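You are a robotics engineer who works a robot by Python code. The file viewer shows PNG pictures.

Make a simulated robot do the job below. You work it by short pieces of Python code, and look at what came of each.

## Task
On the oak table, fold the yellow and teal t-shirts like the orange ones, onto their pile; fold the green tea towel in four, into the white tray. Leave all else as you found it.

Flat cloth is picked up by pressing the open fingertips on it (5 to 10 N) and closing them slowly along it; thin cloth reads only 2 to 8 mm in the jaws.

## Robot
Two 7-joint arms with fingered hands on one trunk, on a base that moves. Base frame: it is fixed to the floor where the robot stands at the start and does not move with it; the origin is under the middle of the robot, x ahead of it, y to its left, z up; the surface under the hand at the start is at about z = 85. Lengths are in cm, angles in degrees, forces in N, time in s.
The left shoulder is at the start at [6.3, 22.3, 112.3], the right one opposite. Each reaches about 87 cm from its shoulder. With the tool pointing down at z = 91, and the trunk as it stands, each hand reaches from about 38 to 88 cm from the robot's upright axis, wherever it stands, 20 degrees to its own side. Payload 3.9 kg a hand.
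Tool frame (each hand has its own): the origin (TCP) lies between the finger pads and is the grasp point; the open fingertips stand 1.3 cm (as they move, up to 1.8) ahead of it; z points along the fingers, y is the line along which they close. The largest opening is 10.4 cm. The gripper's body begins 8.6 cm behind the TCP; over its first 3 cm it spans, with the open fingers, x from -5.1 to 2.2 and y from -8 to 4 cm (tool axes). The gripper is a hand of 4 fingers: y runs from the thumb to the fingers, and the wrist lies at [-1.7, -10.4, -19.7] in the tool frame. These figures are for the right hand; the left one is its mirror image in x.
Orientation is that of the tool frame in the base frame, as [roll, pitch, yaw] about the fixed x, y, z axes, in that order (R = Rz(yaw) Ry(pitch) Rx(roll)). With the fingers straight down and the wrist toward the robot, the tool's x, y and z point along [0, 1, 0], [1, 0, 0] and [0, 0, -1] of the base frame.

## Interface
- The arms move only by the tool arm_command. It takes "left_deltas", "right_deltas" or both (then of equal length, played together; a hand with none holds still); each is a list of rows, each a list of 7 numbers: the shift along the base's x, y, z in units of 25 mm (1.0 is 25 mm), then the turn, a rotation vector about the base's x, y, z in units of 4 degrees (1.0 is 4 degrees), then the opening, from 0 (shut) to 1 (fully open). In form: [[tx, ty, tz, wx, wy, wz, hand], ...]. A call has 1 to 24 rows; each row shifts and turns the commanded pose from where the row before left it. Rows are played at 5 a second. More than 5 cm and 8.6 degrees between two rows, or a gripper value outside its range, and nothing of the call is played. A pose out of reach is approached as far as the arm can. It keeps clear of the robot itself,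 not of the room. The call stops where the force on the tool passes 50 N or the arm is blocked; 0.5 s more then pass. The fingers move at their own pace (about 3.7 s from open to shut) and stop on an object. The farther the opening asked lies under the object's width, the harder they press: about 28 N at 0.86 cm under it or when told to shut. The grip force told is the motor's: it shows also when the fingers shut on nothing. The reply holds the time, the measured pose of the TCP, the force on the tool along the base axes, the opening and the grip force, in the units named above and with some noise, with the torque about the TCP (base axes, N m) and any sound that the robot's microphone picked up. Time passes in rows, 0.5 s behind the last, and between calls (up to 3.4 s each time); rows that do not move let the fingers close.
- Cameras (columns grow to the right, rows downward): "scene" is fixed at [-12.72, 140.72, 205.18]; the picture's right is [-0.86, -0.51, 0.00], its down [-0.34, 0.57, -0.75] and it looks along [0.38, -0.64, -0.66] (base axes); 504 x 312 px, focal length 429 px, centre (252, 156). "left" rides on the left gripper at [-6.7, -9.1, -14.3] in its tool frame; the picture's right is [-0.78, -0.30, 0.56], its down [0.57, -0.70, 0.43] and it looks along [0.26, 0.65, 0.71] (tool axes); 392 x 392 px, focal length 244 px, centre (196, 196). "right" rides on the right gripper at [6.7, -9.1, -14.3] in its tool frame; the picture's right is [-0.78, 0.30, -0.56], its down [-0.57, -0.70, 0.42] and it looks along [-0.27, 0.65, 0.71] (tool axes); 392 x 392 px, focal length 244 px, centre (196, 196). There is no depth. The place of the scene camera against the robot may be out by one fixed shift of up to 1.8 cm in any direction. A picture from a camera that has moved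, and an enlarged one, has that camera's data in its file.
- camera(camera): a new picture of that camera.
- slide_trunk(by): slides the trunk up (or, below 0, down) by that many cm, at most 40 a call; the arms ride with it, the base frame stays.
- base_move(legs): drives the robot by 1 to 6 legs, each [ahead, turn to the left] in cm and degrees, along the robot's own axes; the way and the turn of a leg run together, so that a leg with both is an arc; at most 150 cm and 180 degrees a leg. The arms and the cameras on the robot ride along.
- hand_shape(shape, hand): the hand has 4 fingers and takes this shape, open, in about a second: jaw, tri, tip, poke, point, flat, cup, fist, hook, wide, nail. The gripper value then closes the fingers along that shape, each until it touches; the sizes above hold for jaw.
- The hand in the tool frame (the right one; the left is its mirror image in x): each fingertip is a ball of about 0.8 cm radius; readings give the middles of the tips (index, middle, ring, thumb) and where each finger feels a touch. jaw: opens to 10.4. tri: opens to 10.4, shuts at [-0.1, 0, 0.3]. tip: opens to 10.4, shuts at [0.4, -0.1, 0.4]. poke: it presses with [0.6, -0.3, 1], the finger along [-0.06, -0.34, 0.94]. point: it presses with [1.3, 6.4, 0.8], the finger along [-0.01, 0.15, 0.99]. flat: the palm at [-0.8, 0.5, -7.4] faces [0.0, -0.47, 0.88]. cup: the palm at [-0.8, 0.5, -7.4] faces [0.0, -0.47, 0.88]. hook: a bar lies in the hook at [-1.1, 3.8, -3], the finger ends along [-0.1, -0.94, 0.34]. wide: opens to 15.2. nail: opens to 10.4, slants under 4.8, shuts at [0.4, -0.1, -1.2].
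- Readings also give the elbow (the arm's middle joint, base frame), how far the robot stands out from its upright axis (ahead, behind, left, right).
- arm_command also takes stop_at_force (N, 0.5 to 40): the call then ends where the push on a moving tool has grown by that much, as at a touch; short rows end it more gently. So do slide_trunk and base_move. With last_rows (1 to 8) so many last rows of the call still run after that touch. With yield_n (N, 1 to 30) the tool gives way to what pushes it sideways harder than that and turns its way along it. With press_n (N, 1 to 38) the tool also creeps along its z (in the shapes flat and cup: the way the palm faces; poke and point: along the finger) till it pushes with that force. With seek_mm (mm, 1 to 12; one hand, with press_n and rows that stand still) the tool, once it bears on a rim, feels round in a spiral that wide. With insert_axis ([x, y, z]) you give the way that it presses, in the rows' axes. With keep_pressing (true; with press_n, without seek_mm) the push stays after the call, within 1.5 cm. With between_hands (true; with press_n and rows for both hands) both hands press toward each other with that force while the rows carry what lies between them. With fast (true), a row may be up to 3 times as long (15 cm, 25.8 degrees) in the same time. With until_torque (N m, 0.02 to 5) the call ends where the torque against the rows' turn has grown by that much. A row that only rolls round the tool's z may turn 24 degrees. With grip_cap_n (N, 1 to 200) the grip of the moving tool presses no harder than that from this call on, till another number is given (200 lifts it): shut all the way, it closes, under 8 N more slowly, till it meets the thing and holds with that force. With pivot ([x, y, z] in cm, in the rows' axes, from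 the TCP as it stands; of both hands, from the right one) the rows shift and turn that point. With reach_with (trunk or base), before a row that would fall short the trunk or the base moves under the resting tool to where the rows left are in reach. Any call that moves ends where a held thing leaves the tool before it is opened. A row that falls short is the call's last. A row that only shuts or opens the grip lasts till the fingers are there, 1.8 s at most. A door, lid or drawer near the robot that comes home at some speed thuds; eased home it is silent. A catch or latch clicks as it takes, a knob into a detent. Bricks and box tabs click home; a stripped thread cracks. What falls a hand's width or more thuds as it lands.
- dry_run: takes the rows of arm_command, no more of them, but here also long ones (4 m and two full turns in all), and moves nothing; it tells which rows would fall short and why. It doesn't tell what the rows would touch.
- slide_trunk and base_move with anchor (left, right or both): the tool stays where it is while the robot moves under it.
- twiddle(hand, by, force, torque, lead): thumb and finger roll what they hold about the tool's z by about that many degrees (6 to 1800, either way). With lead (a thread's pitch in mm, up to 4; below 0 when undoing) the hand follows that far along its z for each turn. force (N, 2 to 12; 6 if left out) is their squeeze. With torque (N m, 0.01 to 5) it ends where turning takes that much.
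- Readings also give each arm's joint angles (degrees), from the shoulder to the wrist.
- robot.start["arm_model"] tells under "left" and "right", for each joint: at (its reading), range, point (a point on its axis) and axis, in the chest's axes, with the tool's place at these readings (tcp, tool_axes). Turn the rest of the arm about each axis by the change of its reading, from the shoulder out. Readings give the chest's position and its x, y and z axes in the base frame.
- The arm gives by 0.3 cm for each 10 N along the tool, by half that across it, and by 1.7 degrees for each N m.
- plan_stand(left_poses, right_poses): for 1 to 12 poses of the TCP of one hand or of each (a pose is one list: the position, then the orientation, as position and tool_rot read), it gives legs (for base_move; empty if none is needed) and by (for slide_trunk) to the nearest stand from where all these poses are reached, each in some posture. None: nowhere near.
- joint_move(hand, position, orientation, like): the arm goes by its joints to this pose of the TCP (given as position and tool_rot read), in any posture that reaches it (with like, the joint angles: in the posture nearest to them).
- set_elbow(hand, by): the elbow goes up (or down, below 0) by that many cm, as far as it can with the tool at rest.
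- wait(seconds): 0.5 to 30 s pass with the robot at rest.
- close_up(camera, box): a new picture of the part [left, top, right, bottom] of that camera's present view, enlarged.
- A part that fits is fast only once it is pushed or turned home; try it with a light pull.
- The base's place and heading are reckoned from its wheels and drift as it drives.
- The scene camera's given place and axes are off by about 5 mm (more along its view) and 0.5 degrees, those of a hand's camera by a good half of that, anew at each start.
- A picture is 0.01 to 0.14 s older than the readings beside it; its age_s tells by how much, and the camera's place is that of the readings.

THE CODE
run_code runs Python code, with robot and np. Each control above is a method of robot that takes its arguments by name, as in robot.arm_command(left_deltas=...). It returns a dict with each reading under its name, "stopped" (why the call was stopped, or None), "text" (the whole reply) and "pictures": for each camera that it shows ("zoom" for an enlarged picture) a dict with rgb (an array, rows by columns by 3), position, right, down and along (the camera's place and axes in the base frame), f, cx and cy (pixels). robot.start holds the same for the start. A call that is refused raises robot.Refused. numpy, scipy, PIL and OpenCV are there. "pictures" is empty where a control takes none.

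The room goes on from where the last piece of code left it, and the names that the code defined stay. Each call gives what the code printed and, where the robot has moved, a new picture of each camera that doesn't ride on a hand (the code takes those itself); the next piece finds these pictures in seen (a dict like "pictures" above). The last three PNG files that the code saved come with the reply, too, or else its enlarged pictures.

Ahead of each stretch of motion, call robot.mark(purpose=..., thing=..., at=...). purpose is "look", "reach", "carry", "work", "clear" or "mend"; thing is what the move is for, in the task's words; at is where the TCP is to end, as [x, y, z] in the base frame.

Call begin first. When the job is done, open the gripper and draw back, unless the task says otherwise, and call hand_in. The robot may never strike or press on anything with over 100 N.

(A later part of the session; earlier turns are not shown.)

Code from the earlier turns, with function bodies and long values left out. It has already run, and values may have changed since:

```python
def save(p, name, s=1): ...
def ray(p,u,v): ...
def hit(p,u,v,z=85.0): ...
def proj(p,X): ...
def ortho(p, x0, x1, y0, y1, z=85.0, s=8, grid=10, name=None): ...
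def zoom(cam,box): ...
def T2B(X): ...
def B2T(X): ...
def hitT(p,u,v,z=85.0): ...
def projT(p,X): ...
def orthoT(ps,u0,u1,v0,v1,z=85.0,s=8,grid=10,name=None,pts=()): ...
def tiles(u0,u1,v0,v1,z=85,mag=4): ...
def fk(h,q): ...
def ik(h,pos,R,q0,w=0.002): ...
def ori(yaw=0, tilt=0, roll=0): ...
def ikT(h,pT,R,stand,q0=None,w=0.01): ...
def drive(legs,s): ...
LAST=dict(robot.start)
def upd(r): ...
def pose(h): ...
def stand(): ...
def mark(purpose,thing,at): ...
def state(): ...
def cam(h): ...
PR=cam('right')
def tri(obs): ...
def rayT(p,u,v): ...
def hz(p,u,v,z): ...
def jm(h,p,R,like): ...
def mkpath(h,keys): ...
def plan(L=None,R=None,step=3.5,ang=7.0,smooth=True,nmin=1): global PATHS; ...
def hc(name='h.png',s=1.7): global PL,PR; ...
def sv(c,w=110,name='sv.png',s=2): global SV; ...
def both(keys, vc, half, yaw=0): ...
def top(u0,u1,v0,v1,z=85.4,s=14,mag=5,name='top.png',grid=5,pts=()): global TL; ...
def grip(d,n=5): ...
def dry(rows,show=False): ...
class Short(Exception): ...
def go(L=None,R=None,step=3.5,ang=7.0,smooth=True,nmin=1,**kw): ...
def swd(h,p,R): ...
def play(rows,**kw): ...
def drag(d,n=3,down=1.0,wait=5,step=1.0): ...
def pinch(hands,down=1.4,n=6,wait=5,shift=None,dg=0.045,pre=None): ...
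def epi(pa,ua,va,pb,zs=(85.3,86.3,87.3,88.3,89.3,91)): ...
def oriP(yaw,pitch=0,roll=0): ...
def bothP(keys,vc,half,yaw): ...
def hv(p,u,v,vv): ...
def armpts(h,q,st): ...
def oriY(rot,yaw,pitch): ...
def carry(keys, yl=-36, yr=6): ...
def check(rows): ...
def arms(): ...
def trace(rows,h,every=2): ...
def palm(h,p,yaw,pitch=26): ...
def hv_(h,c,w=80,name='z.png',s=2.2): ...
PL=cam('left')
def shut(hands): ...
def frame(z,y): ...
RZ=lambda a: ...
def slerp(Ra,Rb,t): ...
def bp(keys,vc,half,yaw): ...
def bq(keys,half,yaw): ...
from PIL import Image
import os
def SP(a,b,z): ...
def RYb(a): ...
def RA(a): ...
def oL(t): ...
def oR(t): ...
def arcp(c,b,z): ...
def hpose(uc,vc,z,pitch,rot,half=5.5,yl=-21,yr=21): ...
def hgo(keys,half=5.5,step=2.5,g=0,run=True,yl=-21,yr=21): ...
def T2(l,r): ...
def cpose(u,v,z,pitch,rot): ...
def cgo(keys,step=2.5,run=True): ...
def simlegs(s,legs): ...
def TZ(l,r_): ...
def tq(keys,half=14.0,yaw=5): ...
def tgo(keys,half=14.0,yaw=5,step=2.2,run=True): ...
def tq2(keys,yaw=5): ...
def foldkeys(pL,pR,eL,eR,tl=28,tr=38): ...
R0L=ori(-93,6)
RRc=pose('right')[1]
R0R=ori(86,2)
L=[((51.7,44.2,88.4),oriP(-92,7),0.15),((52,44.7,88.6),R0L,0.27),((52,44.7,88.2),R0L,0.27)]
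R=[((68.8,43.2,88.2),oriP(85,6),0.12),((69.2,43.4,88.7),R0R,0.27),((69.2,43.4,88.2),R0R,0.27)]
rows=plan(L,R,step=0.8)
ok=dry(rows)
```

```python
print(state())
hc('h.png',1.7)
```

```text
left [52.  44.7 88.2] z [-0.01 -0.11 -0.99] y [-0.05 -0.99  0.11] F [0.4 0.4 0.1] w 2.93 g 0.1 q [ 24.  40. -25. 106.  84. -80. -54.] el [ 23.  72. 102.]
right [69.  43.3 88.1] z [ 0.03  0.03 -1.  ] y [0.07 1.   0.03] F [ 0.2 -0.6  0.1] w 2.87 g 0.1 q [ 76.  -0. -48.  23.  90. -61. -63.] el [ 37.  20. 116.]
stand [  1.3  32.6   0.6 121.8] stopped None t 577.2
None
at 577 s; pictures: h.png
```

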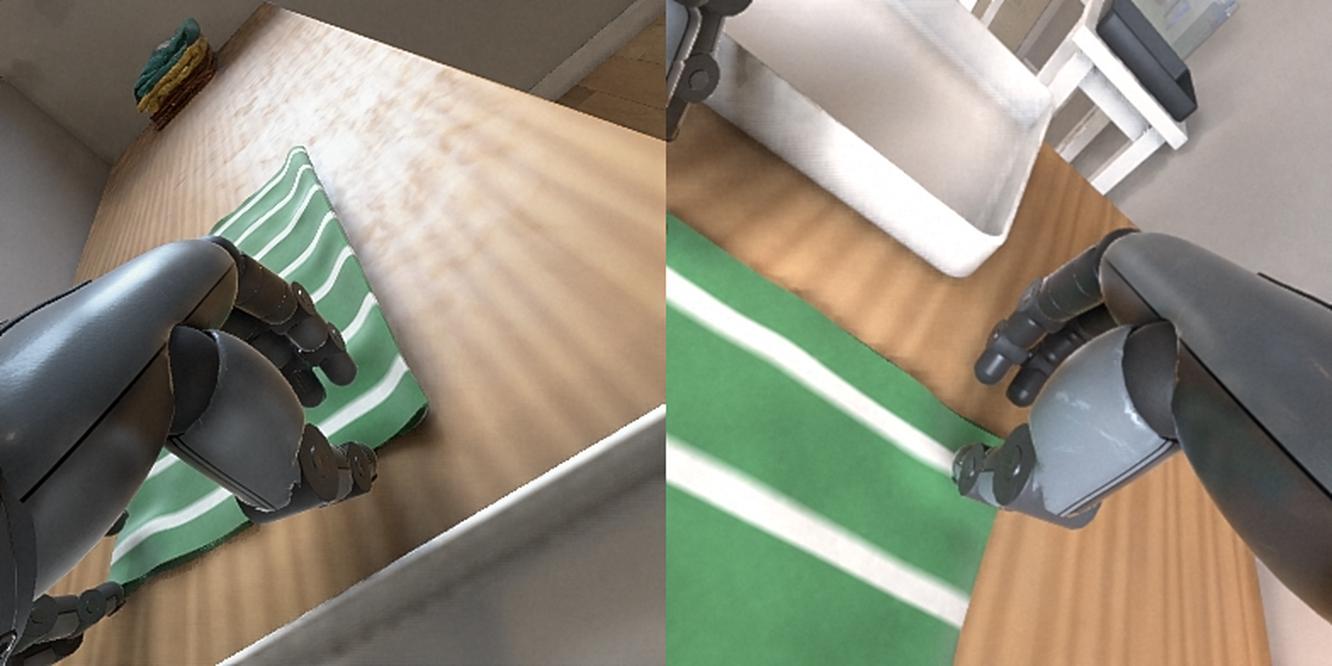

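```python
print([ (k,v) for k,v in LAST.items() if 'stand' in k or 'extent' in k or 'out' in k])
mark('reach','green tea towel',[69,43.3,88.1])
r=robot.base_move(legs=[[3,0]],anchor='both'); upd(r); state()
print(r['text'][:1500])
hc('h.png',1.7)
```

```text
[('stands out', [73.0, 24.0, 47.0, 30.0]), ("left joints allow a turn about the tool's z of", [90.0, -160.0]), ("right joints allow a turn about the tool's z of", [0.0, 0.0]), ('right hand out of reach, approached as far as the arm can', "row 2 (row 2: the arm would meet the robot's body; short by 1.8 cm and 3.0 degrees)"), ('left hand out of reach, approached as far as the arm can', 'row 1 (row 1: joint 4 at its end (1 is at the shoulder); short by 1.5 cm and 5.0 degrees)')]
left [52.  44.7 88.2] z [-0.01 -0.11 -0.99] y [-0.05 -0.99  0.11] F [0.4 0.4 0. ] w 2.93 g 0.1 q [ 24.  40. -25. 106.  84. -80. -54.] el [ 23.  72. 102.]
right [69.  43.3 88.1] z [ 0.03  0.03 -1.  ] y [0.07 1.   0.03] F [ 0.2 -0.6  0.1] w 2.87 g 0.0 q [ 76.  -0. -48.  23.  90. -61. -63.] el [ 37.  20. 116.]
stand [  1.3  32.6   0.6 121.8] stopped None t 577.6
time: 577.6
left_position: [33.91, 59.62, 88.23]
left_tool_rot: [173.9, 0.0, 16.8]
left_force: [0.2, 0.5, 0.0]
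left_ft_torque: [-0.04, 0.01, -0.01]
left_grip_width: 2.93
left_grasp_force: 0.1
left_shape: jaw
left_fingertips: [[-0.93, 2.1, 0.39], [1.06, 2.21, 0.4], [3.09, 2.21, 0.01], [0.02, -2.38, 0.21]]
left_joint angles: [24.1, 40.5, -24.6, 105.6, 83.8, -80.4, -53.8]
left_elbow: [-2.99, 75.29, 102.5]
right_position: [50.33, 64.0, 88.07]
right_tool_rot: [178.3, 1.7, -164.5]
right_force: [0.4, -0.5, 0.1]
right_ft_torque: [0.05, 0.06, 0.03]
right_grip_width: 2.87
right_grasp_force: 0.0
right_shape: jaw
right_fingertips: [[0.93, 2.21, 0.35], [-1.17, 2.19, 0.42], [-3.12, 2.19, 0.0], [-0.02, -2.3, 0.32]]
right_joint angles: [76.3, -0.2, -48.1, 22.9, 90.0, -61.3, -62.9]
right_elbow: [28.22, 31.41, 115.89]
trunk travel left (down, up): [-67.1, 26.9]
robot x, y, heading: [-9.74, 31.14, 20.3]
stands out: [73.0, 24.0, 47.0, 30.0]
chest position: [-9.63, 31.27, 121.79]
chest axes: [[0.9394, 0.3429, -0.0002], [-0.3429, 0.9394, -0.0001], [0.0001, 0.0001, 1.0]]
stops so far: 1
cut short: leg 1
at 578 s; pictures: scene, h.png
```

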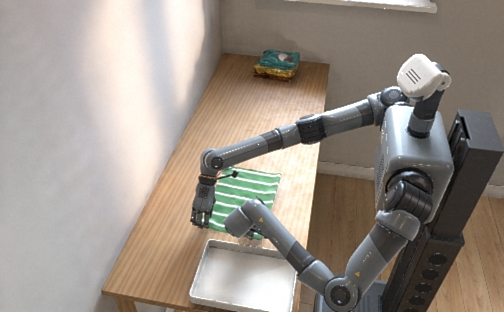

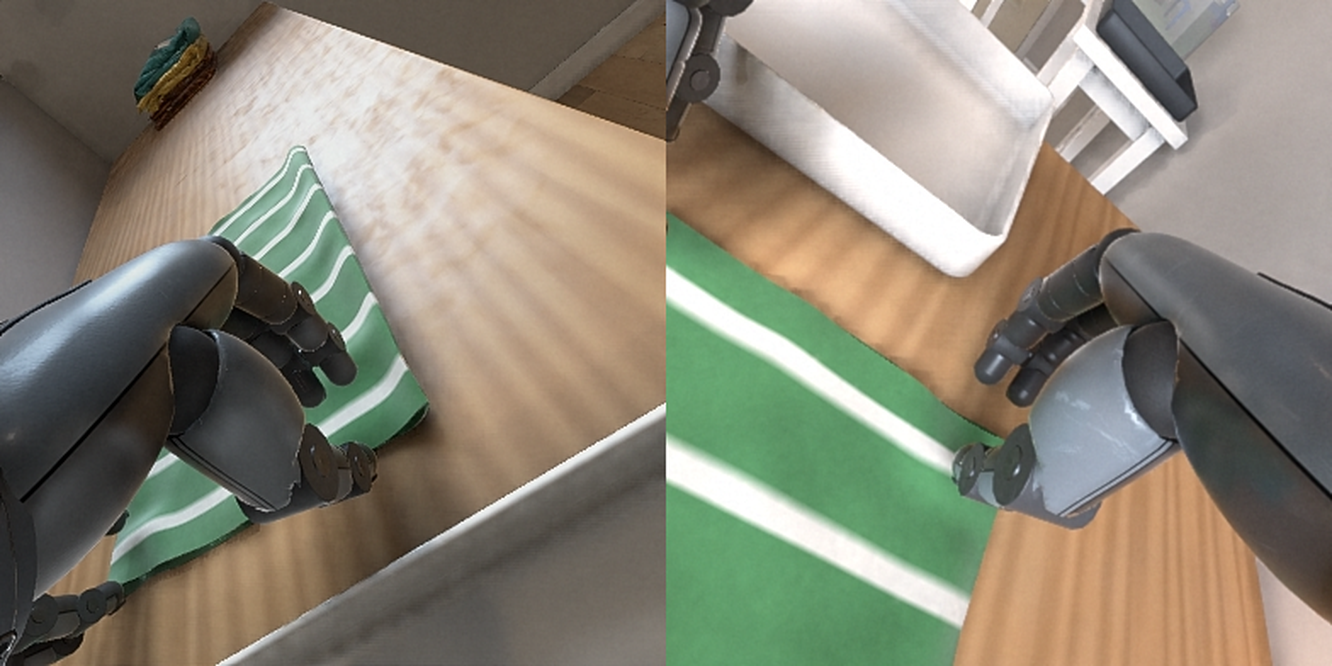

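```python
am=robot.start['arm_model']['right']
print([j['range'] for j in am['joints']] if 'joints' in am else am)
def tryR(keys,h='right'):
    rows=plan(**{('R' if h=='right' else 'L'):keys})
    t=robot.dry_run(**{h+'_deltas':[[float(a) for a in x] for x in rows[h]]})['text']
    print([l for l in t.split('\n') if 'fingertips' not in l])
for R_,p in [(R0R,(69,43.3,86.3)),(ori(80,2),(69,43.3,86.3)),(ori(75,2),(69,43.3,86.3)),(ori(86,2),(68,43.3,86.3)),(ori(86,2,-5),(69,43.3,86.3)),(ori(86,2,5),(69,43.3,86.3))]:
    tryR([(np.array(p),R_,0.27)])
```

```text
{'at': [99.3, 43.36, -59.95, 97.11, -108.37, 95.87, -107.84], 'range': [[-66.0, 170.0], [-23.0, 147.0], [-147.0, 147.0], [2.0, 144.0], [-164.0, 164.0], [-115.0, 115.0], [-172.0, 172.0]], 'point': [[6.98, -15.37, 0.01], [9.01, -21.62, 2.28], [16.69, -24.9, 4.62], [35.5, -29.86, 10.96], [40.23, -20.33, 14.77], [39.84, 3.51, 17.38], [43.18, 3.49, 13.01]], 'axis': [[0.0, -0.9554, 0.2954], [0.1617, -0.2915, -0.9428], [0.8857, -0.3785, 0.269], [-0.358, -0.1876, 0.9147], [0.1839, 0.9462, 0.2661], [-0.756, 0.3092, -0.577], [0.6061, -0.0022, -0.7954]], 'slides': [False, False, False, False, False, False, False], 'tcp': [50.4, 5.15, -2.21], 'tool_axes': [[0.0037, 1.0, 0.0], [1.0, -0.0037, 0.0054], [0.0054, 0.0, -1.0]]}
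['right hand would fall short: row 1 (row 1: the arm is stretched; short by 1.7 cm and 2.0 degrees; the last pose is in reach with the trunk moved by -5.0 cm; with reach_with the robot looks for a place from which the rows are in reach)']
['every row is in reach']
['every row is in reach']
['every row is in reach']
['every row is in reach']
['right hand would fall short: row 1 (row 1: the arm is stretched; short by 1.8 cm and 7.0 degrees; the last pose is in reach with the trunk moved by -15.0 cm; with reach_with the robot looks for a place from which the rows are in reach)']
at 578 s; pictures: scene
```

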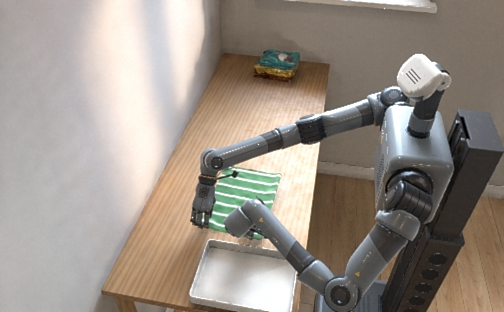

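```python
R0R=ori(79,2)
pL=np.array([52,44.7,86.4]); pR=np.array([68.6,43.3,86.4])
eL=np.array([49.6,15.5,89.3]); eR=np.array([66.4,14.6,89.3])
Lk,Rk=foldkeys(pL,pR,eL,eR)
rows=plan([(pL,R0L,0.27)]+Lk,[(pR,R0R,0.27)]+Rk,step=2.5)
check(rows); print(dry(rows,True))
for a,b in zip(Lk,Rk): print(a[0].round(1),b[0].round(1))
```

```text
left {'elv': 49.0, 'elz': 102.0, 'w5v': 16.0, 'w5z': 108.0, 'wv': 18.0, 'wz': 105.0} [ 62.   2. -60.  76.  60. -84. -17.] 0.0
right {'elv': -4.0, 'elz': 107.0, 'w5v': -5.0, 'w5z': 104.0, 'wv': -6.0, 'wz': 98.0} [ 45.  34. -15.  44. 116. -83. -86.] 0.1
17 rows: ['every row is in reach']
True
[51.9 43.3 91.3] [68.5 41.9 91.3]
[51.5 38.4 95.7] [68.1 37.1 95.7]
[50.8 29.9 97.8] [67.5 28.8 97.8]
[50.1 21.5 95.9] [66.8 20.5 95.9]
[49.7 17.2 92.5] [66.5 16.2 92.5]
[49.6 15.5 89.3] [66.4 14.6 89.3]
at 578 s; pictures: scene
```

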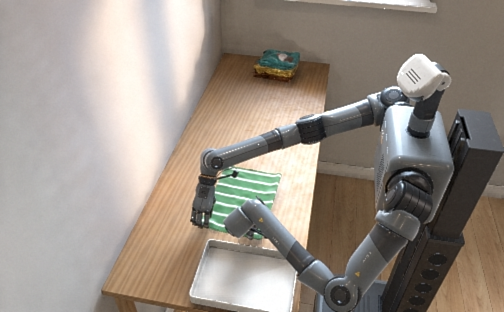

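```python
mark('reach','green tea towel',[68.6,43.3,86.4])
go(L=[(np.array([52,44.7,87.7]),R0L,0.27)],R=[(np.array([68.6,43.3,87.7]),R0R,0.27)])
try:
    pinch(['left','right'],down=1.3,n=8,dg=0.035)
except Short as e:
    print('short',e); state()
hc('h.png',1.7)
```

```text
left [52.  44.4 86.4] z [-0.   -0.11 -0.99] y [-0.05 -0.99  0.11] F [-0.4 -0.2  9.4] w 0.17 g 27.6 q [ 23.  39. -26. 104.  83. -79. -56.] el [ 22.  71. 102.]
right [68.6 43.5 86.2] z [ 0.01  0.04 -1.  ] y [0.19 0.98 0.04] F [0.7 0.8 7.5] w 0.61 g 27.7 q [ 70.   2. -49.  32.  85. -57. -52.] el [ 37.  18. 113.]
stand [  1.3  32.6   0.6 121.9] stopped None t 583.8
at 584 s; pictures: scene, h.png
```

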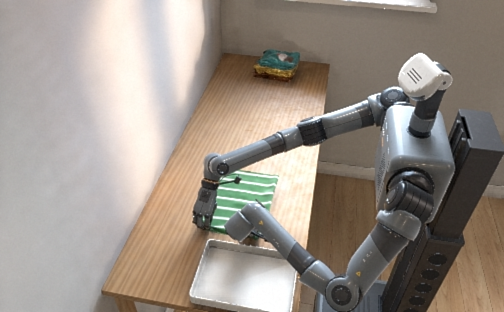

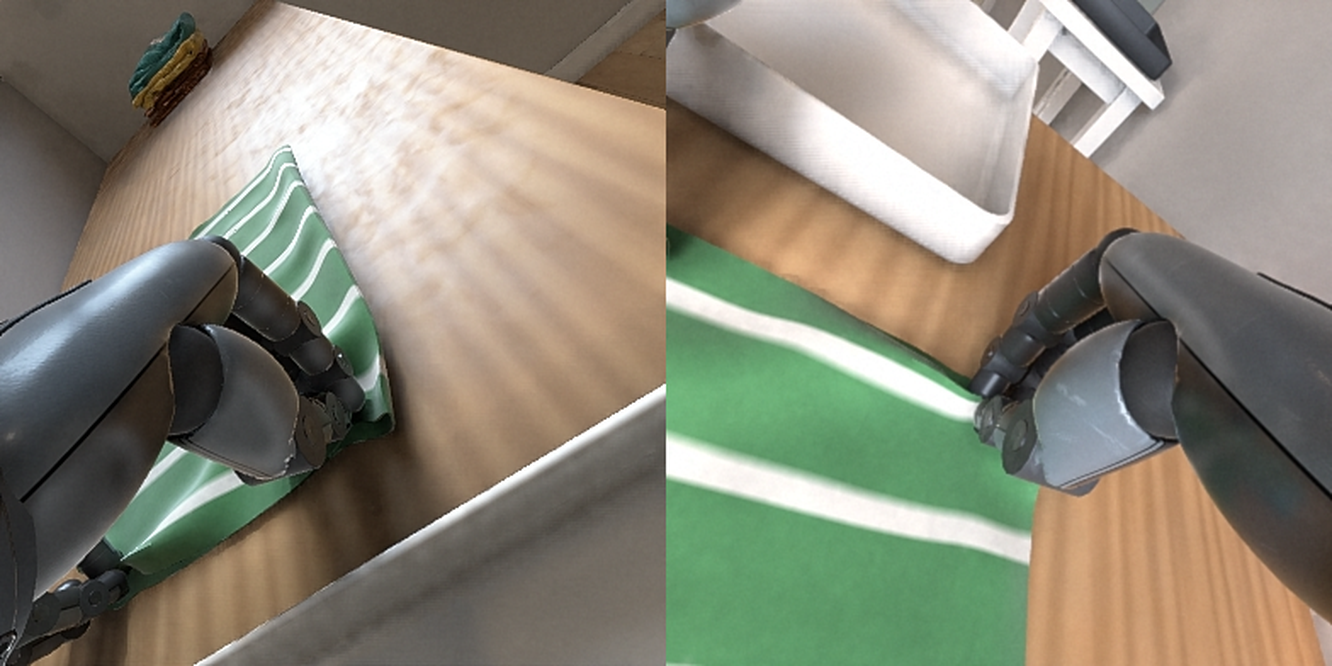

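```python
pL=pose('left')[0]; pR=pose('right')[0]
Lk,Rk=foldkeys(pL,pR,eL,eR)
mark('work','green tea towel',Rk[0][0])
try:
    go(Lk[:1],Rk[:1],step=1.6)
except Short as e: print('short',e)
state()
hc('h.png',1.7)
sv([60,35,87],45,'s.png',6)
```

```text
['stopped in row 3 (left hand): the held thing left the tool; the commanded pose is now the measured one']
STOPPED stopped in row 3 (left hand): the held thing left the tool; the commanded pose is now the measured one
left [52.  43.6 89. ] z [-0.   -0.05 -1.  ] y [-0.05 -1.    0.05] F [ 0.5  0.2 -0.1] w 0.14 g 19.4 q [ 26.  40. -27. 107.  81. -81. -50.] el [ 23.  72. 103.]
right [68.6 42.5 88.8] z [ 0.01  0.09 -1.  ] y [0.2  0.98 0.09] F [ 0.1 -0.4 -0.1] w 0.38 g 28.2 q [ 66.  10. -48.  47.  83. -58. -46.] el [ 37.  13. 112.]
stand [  1.3  32.6   0.5 121.9] stopped stopped in row 3 (left hand): the held thing left the tool; the commanded pose is now the measured one t 584.8
short 
left [52.  43.6 89. ] z [-0.   -0.05 -1.  ] y [-0.05 -1.    0.05] F [ 0.5  0.2 -0.1] w 0.14 g 19.4 q [ 26.  40. -27. 107.  81. -81. -50.] el [ 23.  72. 103.]
right [68.6 42.5 88.8] z [ 0.01  0.09 -1.  ] y [0.2  0.98 0.09] F [ 0.1 -0.4 -0.1] w 0.38 g 28.2 q [ 66.  10. -48.  47.  83. -58. -46.] el [ 37.  13. 112.]
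stand [  1.3  32.6   0.5 121.9] stopped stopped in row 3 (left hand): the held thing left the tool; the commanded pose is now the measured one t 584.8
at 585 s; pictures: scene, h.png
```

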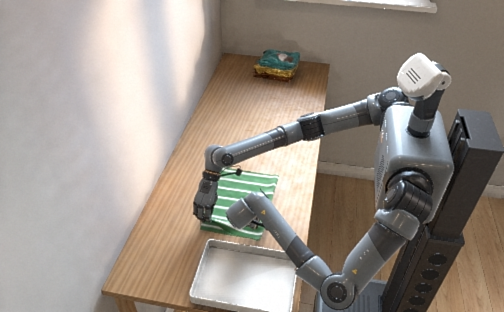

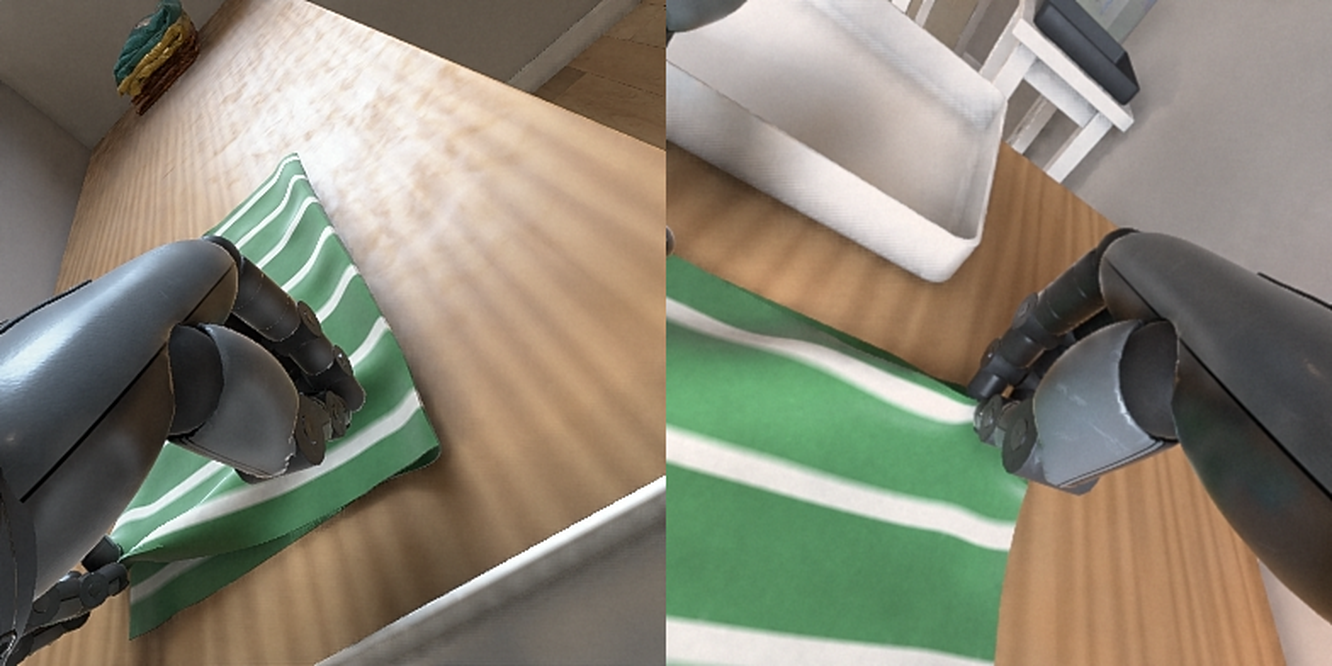

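```python
sv([60,30,86],40,'s.png',6)
orthoT([SV],40,80,5,55,85.4,16,5,'o1.png')
orthoT([PL],40,80,5,55,85.4,16,5,'o2.png')
orthoT([PR],40,80,25,75,85.4,16,5,'o3.png')
```

```text
at 585 s; pictures: o1.png, o2.png, o3.png
```

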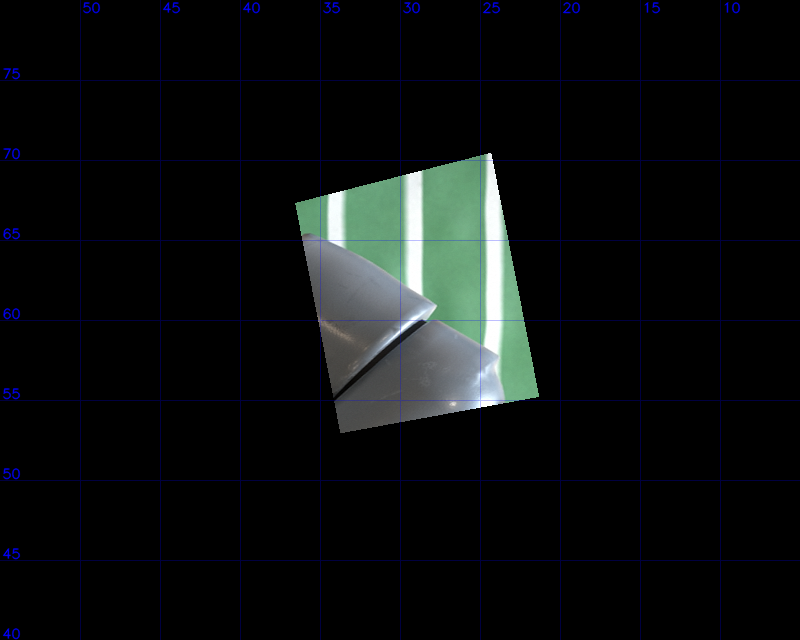

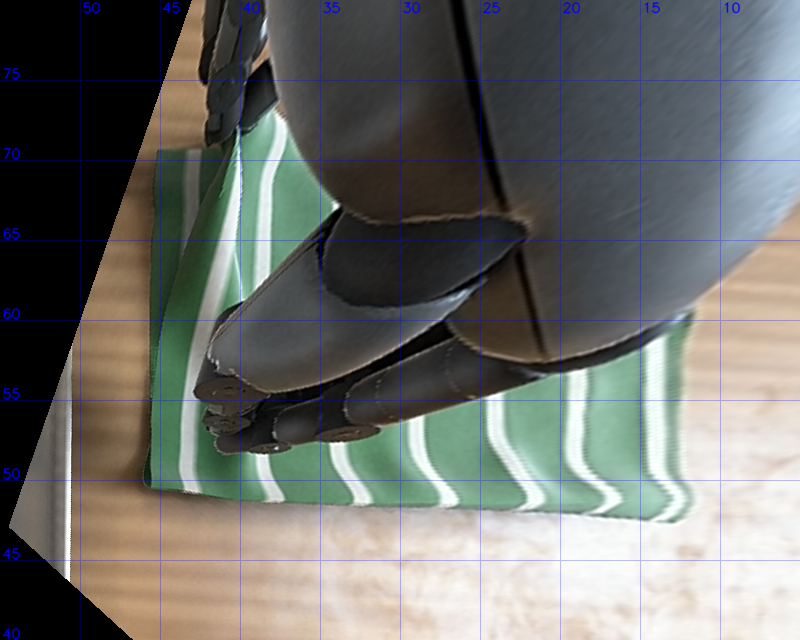

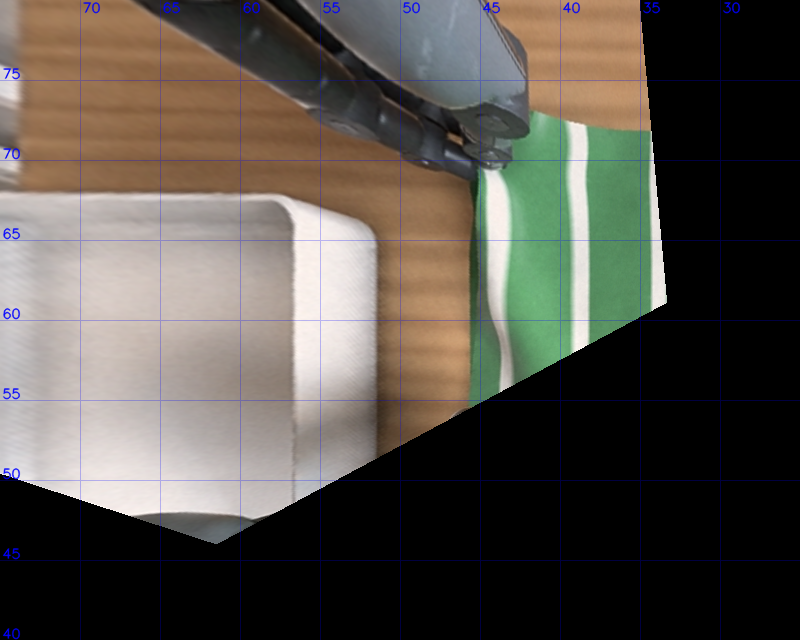

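```python
st0=stand()
qL=np.array(LAST['left_joint angles']); qR=np.array(LAST['right_joint angles'])
def ev(st,tag,items):
    out=[]
    for h,p,R in items:
        q,e,el=ikT(h,p,R,st,q0=(qL if h=='left' else qR),w=.01); a=armpts(h,q,st)
        out.append(f"{h[0]} e{e:.1f} q{q.round(0).astype(int).tolist()} d{np.linalg.norm(a['w']-a['sh']):.0f}")
    print(tag,' | '.join(out))
ev(st0,'pinch',[('left',(50.8,29.3,86.4),ori(-93,0)),('right',(67.3,28.4,86.4),ori(87,0))])
ev(st0,'lift',[('left',(50.8,29.3,106),ori(-93,0)),('right',(67.3,28.4,106),ori(87,0))])
for hd in [0,15,20,25,30,35,40]:
    st=(1.3,32.6,hd,121.9)
    ev(st,f'{hd} touch',[('left',(43,54,101),ori(-90,0)),('right',(59.5,54,101),ori(90,0))])
    ev(st,f'{hd} end  ',[('left',(43,68,89),ori(-90,15)),('right',(59.5,68,89),ori(90,-15))])
```

```text
pinch l e0.0 q[34, 24, -42, 101, 65, -76, -37] d49 | r e0.0 q[58, 25, -46, 58, 88, -69, -58] d61
lift l e0.0 q[51, 28, -32, 110, 79, -91, -21] d46 | r e0.0 q[69, 34, -40, 70, 93, -83, -43] d59
0 touch l e0.0 q[10, 53, 3, 131, 96, -96, -41] d37 | r e0.0 q[77, 5, -51, 60, 81, -69, -29] d61
0 end   l e0.0 q[-3, 49, 13, 102, 103, -99, -78] d49 | r e8.0 q[90, -20, -79, 27, 96, -52, -29] d64
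15 touch l e0.0 q[34, 45, -21, 120, 93, -95, -42] d42 | r e0.0 q[63, 28, -46, 84, 76, -71, -18] d55
15 end   l e0.0 q[22, 45, -11, 92, 101, -97, -79] d52 | r e3.2 q[85, -11, -69, 21, 88, -59, -31] d64
20 touch l e0.0 q[40, 39, -26, 115, 92, -96, -43] d44 | r e0.0 q[58, 34, -43, 91, 75, -72, -15] d53
20 end   l e0.0 q[29, 41, -17, 87, 100, -98, -79] d54 | r e1.5 q[83, -7, -66, 21, 86, -61, -31] d64
25 touch l e0.0 q[45, 33, -31, 110, 91, -97, -45] d46 | r e0.0 q[53, 41, -39, 97, 75, -73, -13] d51
25 end   l e0.0 q[35, 35, -21, 82, 98, -99, -81] d55 | r e0.0 q[78, 0, -58, 29, 76, -65, -28] d64
30 touch l e0.0 q[49, 27, -34, 105, 90, -97, -47] d48 | r e0.0 q[47, 47, -34, 102, 74, -73, -11] d49
30 end   l e0.0 q[41, 29, -25, 76, 96, -100, -82] d57 | r e0.0 q[69, 14, -56, 49, 70, -67, -18] d62
35 touch l e0.0 q[53, 21, -37, 100, 89, -98, -49] d50 | r e0.0 q[40, 52, -27, 107, 74, -74, -10] d47
35 end   l e0.0 q[47, 23, -28, 69, 94, -101, -85] d59 | r e0.0 q[63, 23, -54, 61, 68, -69, -13] d60
40 touch l e0.0 q[57, 15, -39, 94, 88, -98, -52] d52 | r e0.0 q[31, 54, -18, 111, 73, -77, -10] d46
40 end   l e0.1 q[53, 16, -31, 60, 92, -102, -88] d61 | r e0.0 q[58, 32, -50, 70, 66, -70, -10] d58
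at 585 s; pictures: none, as the robot has not moved
```

```python
RLm=ori(-92.5,1.5); RRm=ori(87.5,1.5)
A=np.array
mark('mend','green tea towel',[68.6,43.2,86.9])
go(L=[(A([51.8,42,89.6]),ori(-93,5),0.15)],R=[(A([68.6,43.2,86.9]),R0R,0)],step=1.5)
rows={'left':A([[0,0,0,0,0,0,g] for g in (0.25,0.32,0.39,0.45,0.5)],float),'right':A([[0,0,0,0,0,0,g] for g in (0.1,0.2,0.28,0.28,0.28)],float)}
play(rows)
mark('reach','green tea towel',[67.3,28.5,88.3])
go(L=[(A([51.5,39,90]),ori(-93,4),0.55),(A([51.2,33,90]),RLm,0.55),(A([51.0,29.3,88.6]),RLm,0.55)],
   R=[(A([68.5,42.8,89.8]),R0R,0.35),(A([67.8,34,90]),ori(85,1.5),0.55),(A([67.3,28.5,88.6]),RRm,0.55)],step=2.5)
state(); print(LAST['left_fingertips'],LAST['right_fingertips'])
hc('h.png',1.7)
o=[orthoT([p],40,80,5,55,85.5,14,5) for p in (PL,PR)]
Image.fromarray(np.hstack(o)).save('o.png')
```

```text
left [51.  29.3 88.5] z [ 0.   -0.03 -1.  ] y [-0.05 -1.    0.03] F [ 0.2  0.3 -0.3] w 5.63 g 0.0 q [ 35.  26. -41. 104.  67. -76. -35.] el [ 28.  64. 102.]
right [67.2 28.5 88.5] z [ 0.01  0.03 -1.  ] y [0.05 1.   0.03] F [-0.  -0.4  0. ] w 5.51 g 0.1 q [ 57.  27. -44.  62.  88. -70. -57.] el [ 36.   4. 110.]
stand [  1.3  32.6   0.6 121.8] stopped None t 590.7
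[[-1.01, 3.52, 0.41], [1.14, 3.69, 0.33], [3.4, 3.58, 0.07], [0.0, -3.71, 0.36]] [[1.07, 3.58, 0.46], [-1.1, 3.6, 0.4], [-3.36, 3.66, 0.1], [-0.1, -3.67, 0.24]]
at 591 s; pictures: scene, h.png, o.png
```

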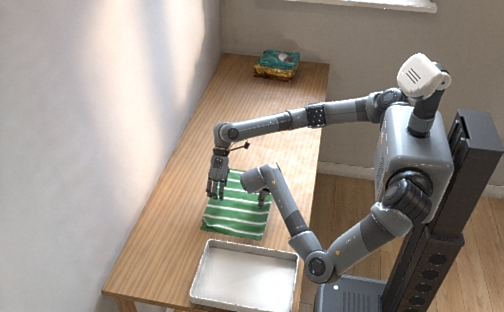

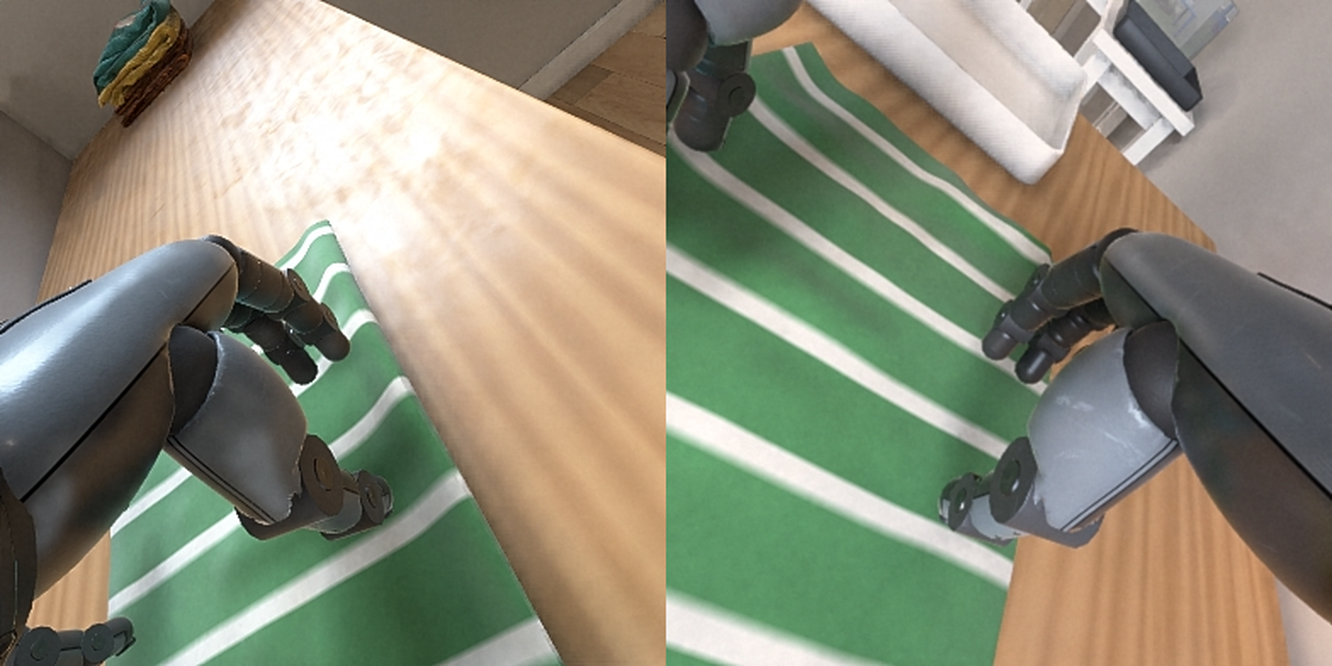

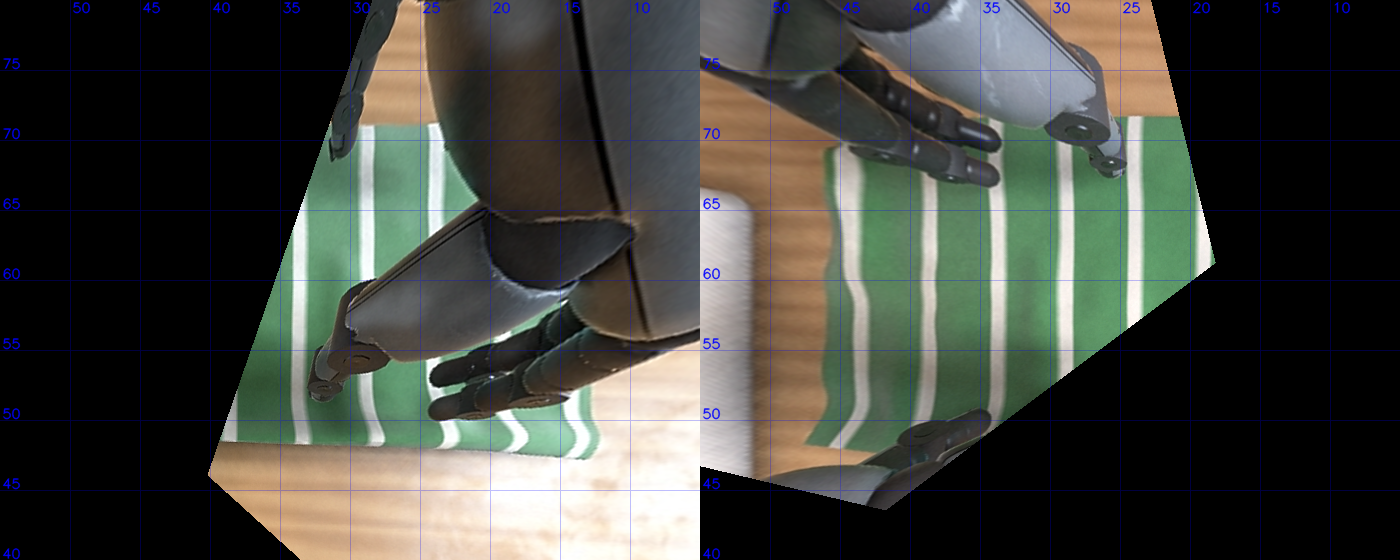

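```python
top(42,76,8,52,85.5,20)
z=hv_('right',[68,44,85.6],90,'z.png',2.2)
```

```text
right [216. 150.]
at 591 s; pictures: top.png, z.png
```

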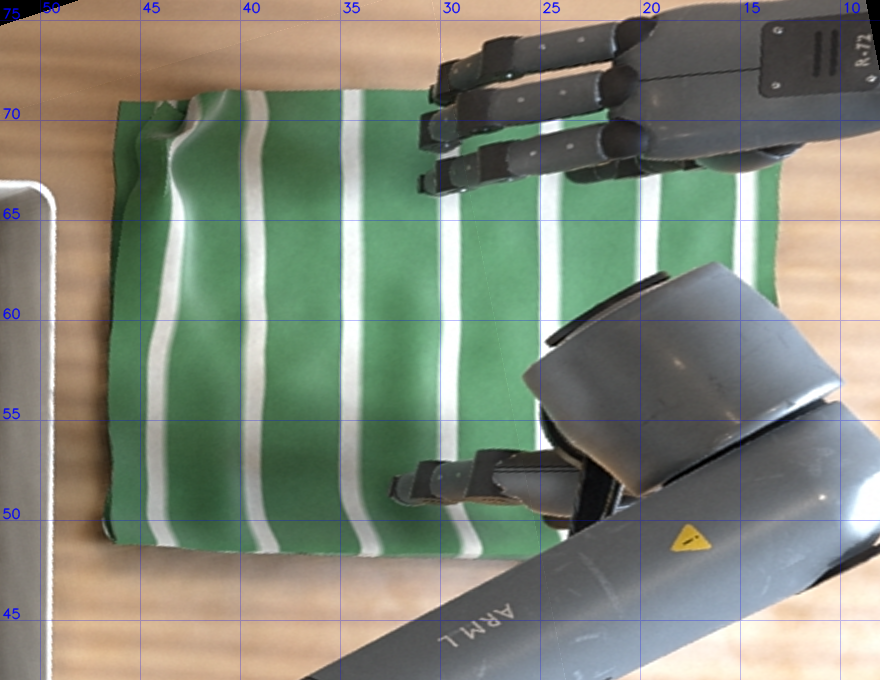

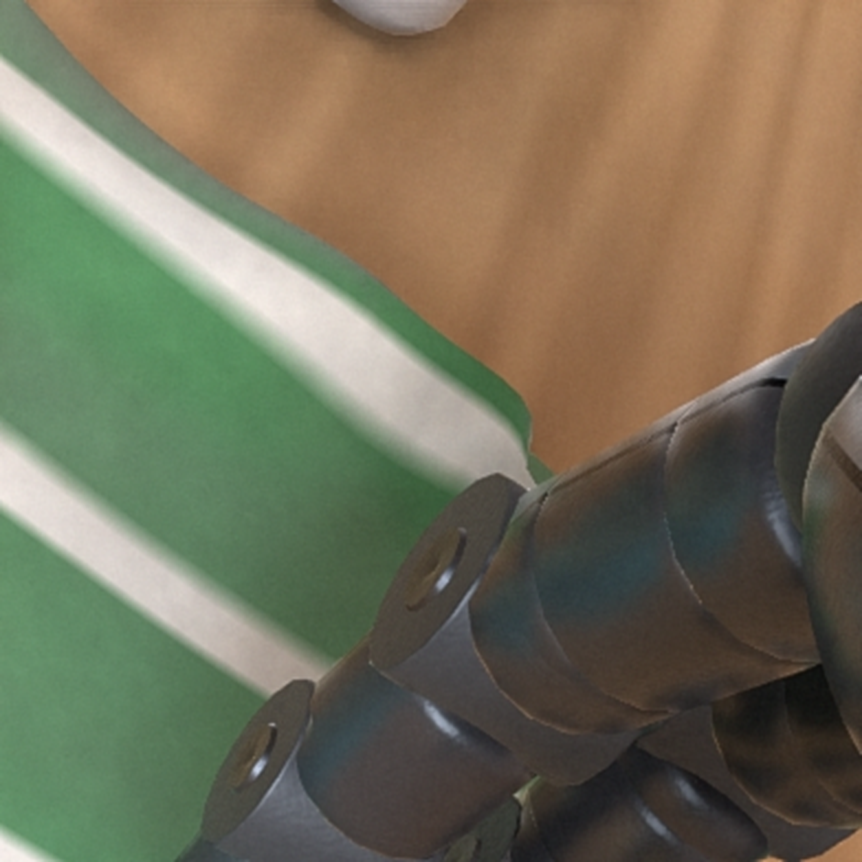

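```python
mark('reach','green tea towel',[67.4,28.8,86.5])
try:
    pinch(['left','right'],down=1.9,n=8,dg=0.04,wait=4,pre={'left':[0,-0.3,0],'right':[0.2,0.3,0]})
except Short as e:
    print('short',e); state()
hc('h.png',1.7)
top(42,76,8,52,85.5,20);
```

```text
left [50.9 28.9 86.5] z [ 0.   -0.03 -1.  ] y [-0.05 -1.    0.03] F [1.1 0.  7.6] w 0.67 g 27.9 q [ 34.  25. -43. 101.  66. -74. -37.] el [ 28.  64. 101.]
right [67.4 29.  86.3] z [ 0.01  0.03 -1.  ] y [0.04 1.   0.03] F [-0.6 -1.4  8.7] w 0.55 g 27.6 q [ 58.  24. -44.  57.  88. -69. -60.] el [ 36.   6. 110.]
stand [  1.3  32.6   0.6 121.8] stopped None t 598.8
at 599 s; pictures: scene, h.png, top.png
```

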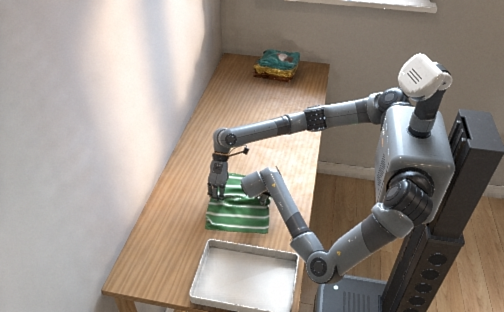

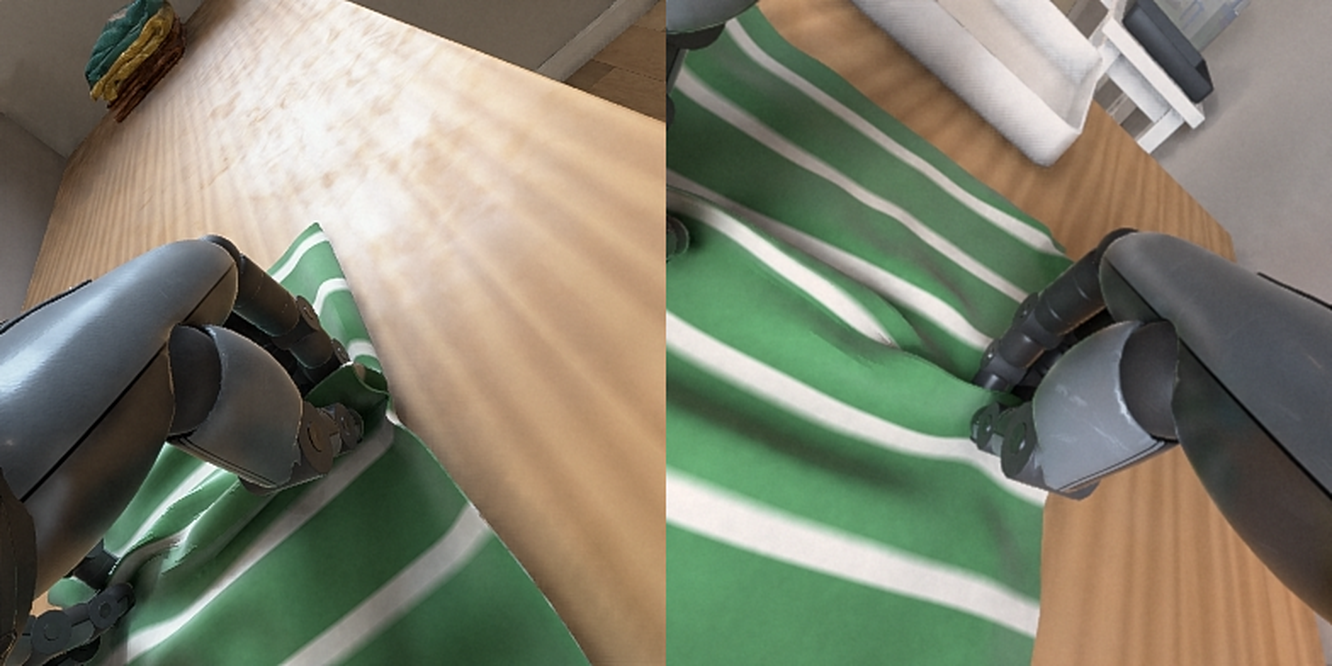

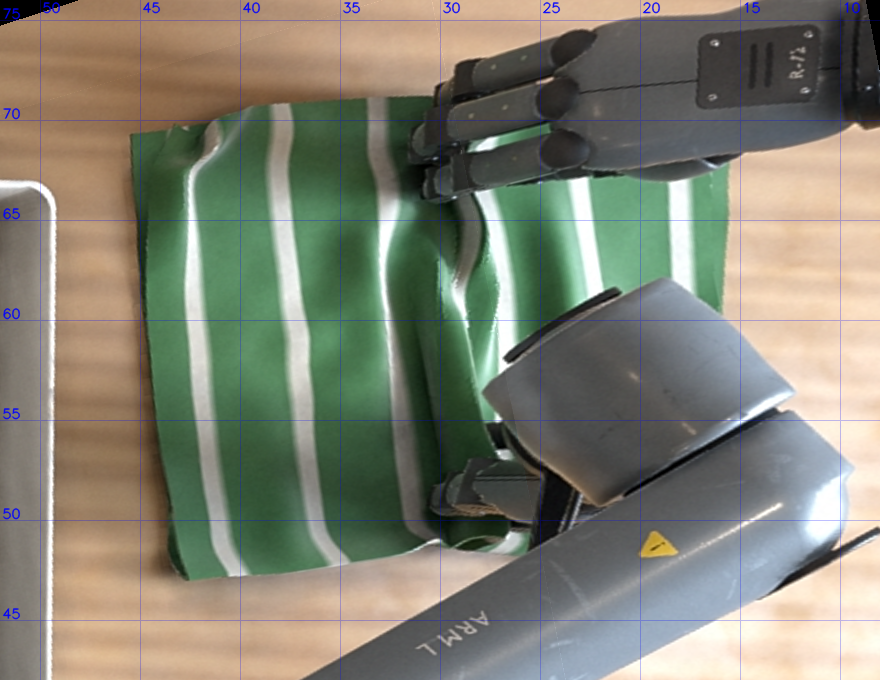

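```python
pL,RL_=pose('left'); pR,RR_=pose('right')
mark('work','green tea towel',pR+[0,0,4.5])
try:
    go(L=[(pL+[0,0,4.3],RL_,0)],R=[(pR+[0,0,4.5],RR_,0)],step=1.0)
except Short as e: print('short',e)
state()
hc('h.png',1.7)
top(42,76,8,52,85.5,20);
z=hv_('left',[69,29,87],110,'z.png',2.2)
```

```text
left [51.  28.9 90.4] z [ 0.   -0.03 -1.  ] y [-0.05 -1.    0.03] F [ 1.3  0.6 -0.1] w 0.38 g 28.7 q [ 37.  26. -41. 105.  68. -78. -34.] el [ 29.  64. 102.]
right [67.5 28.8 90.2] z [ 0.    0.03 -1.  ] y [0.05 1.   0.03] F [-0.  -0.4 -0.1] w 0.52 g 27.8 q [ 59.  27. -43.  63.  88. -72. -55.] el [ 36.   4. 111.]
stand [  1.3  32.6   0.6 121.8] stopped None t 600.3
left [ 80. 357.]
at 600 s; pictures: scene, h.png, top.png, z.png
```

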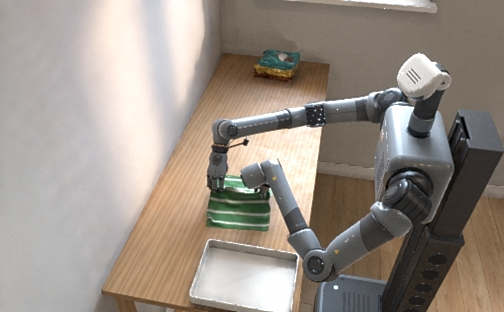

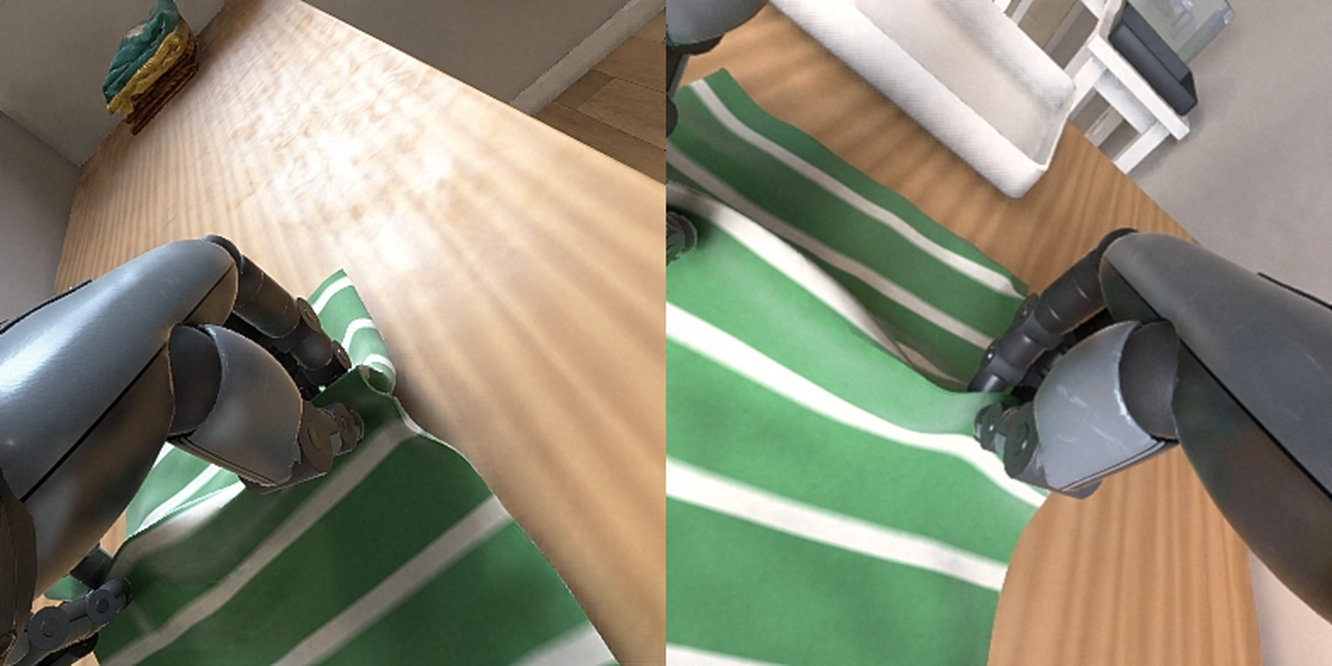

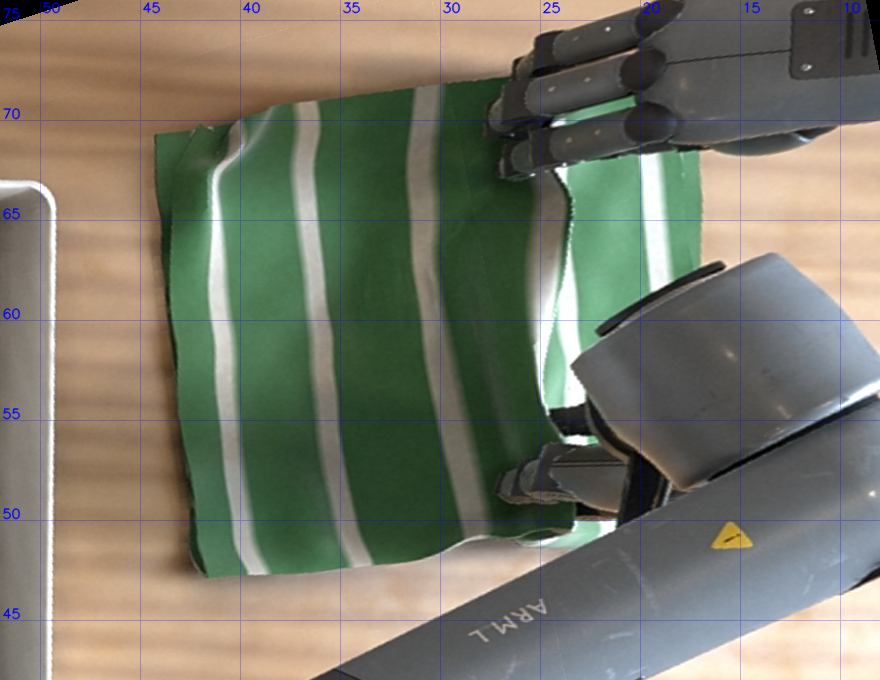

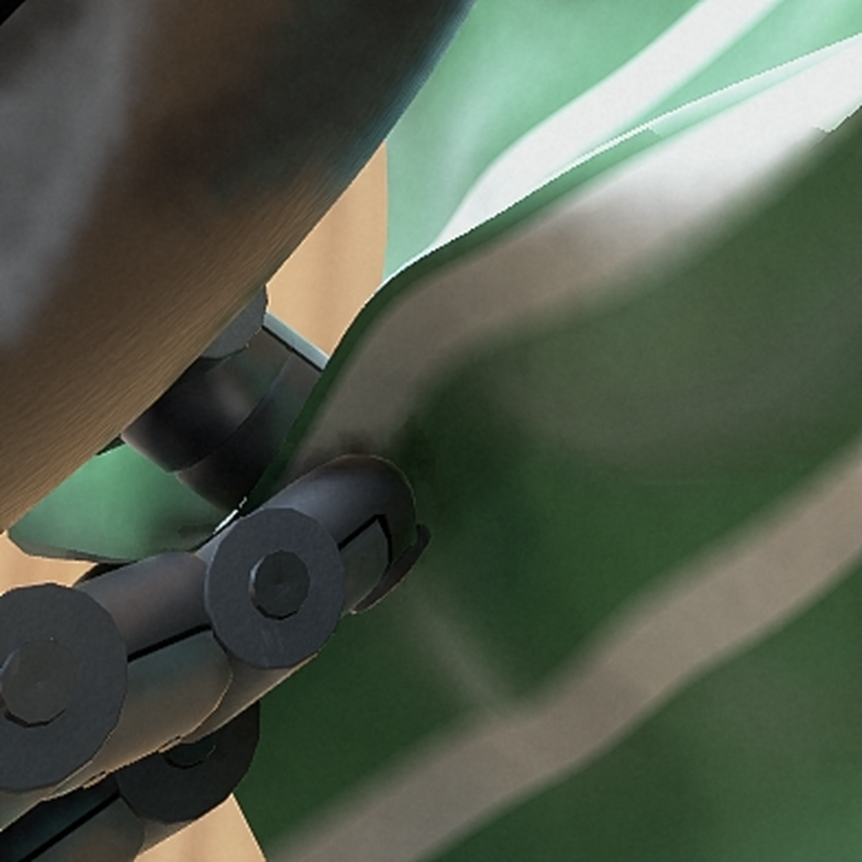

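```python
pL,RL_=pose('left'); pR,RR_=pose('right')
mark('work','green tea towel',pR+[0,0,5.5])
try:
    go(L=[(pL+[0,0,5.3],RL_,0)],R=[(pR+[0,0,5.5],RR_,0)],step=1.2)
except Short as e: print('short',e)
state()
hc('h.png',1.7)
sv([60,29,89],100,'s.png',2)
```

```text
left [51.  28.9 95.7] z [ 0.   -0.03 -1.  ] y [-0.05 -1.    0.03] F [ 0.8  0.6 -0.5] w 0.38 g 27.8 q [ 40.  27. -38. 108.  71. -82. -29.] el [ 30.  64. 104.]
right [67.5 28.9 95.8] z [ 0.    0.03 -1.  ] y [0.05 1.   0.03] F [ 0.  -0.5 -0.2] w 0.52 g 27.7 q [ 61.  30. -41.  68.  89. -76. -50.] el [ 37.   3. 113.]
stand [  1.3  32.6   0.6 121.8] stopped None t 601.8
at 602 s; pictures: scene, h.png, s.png
```

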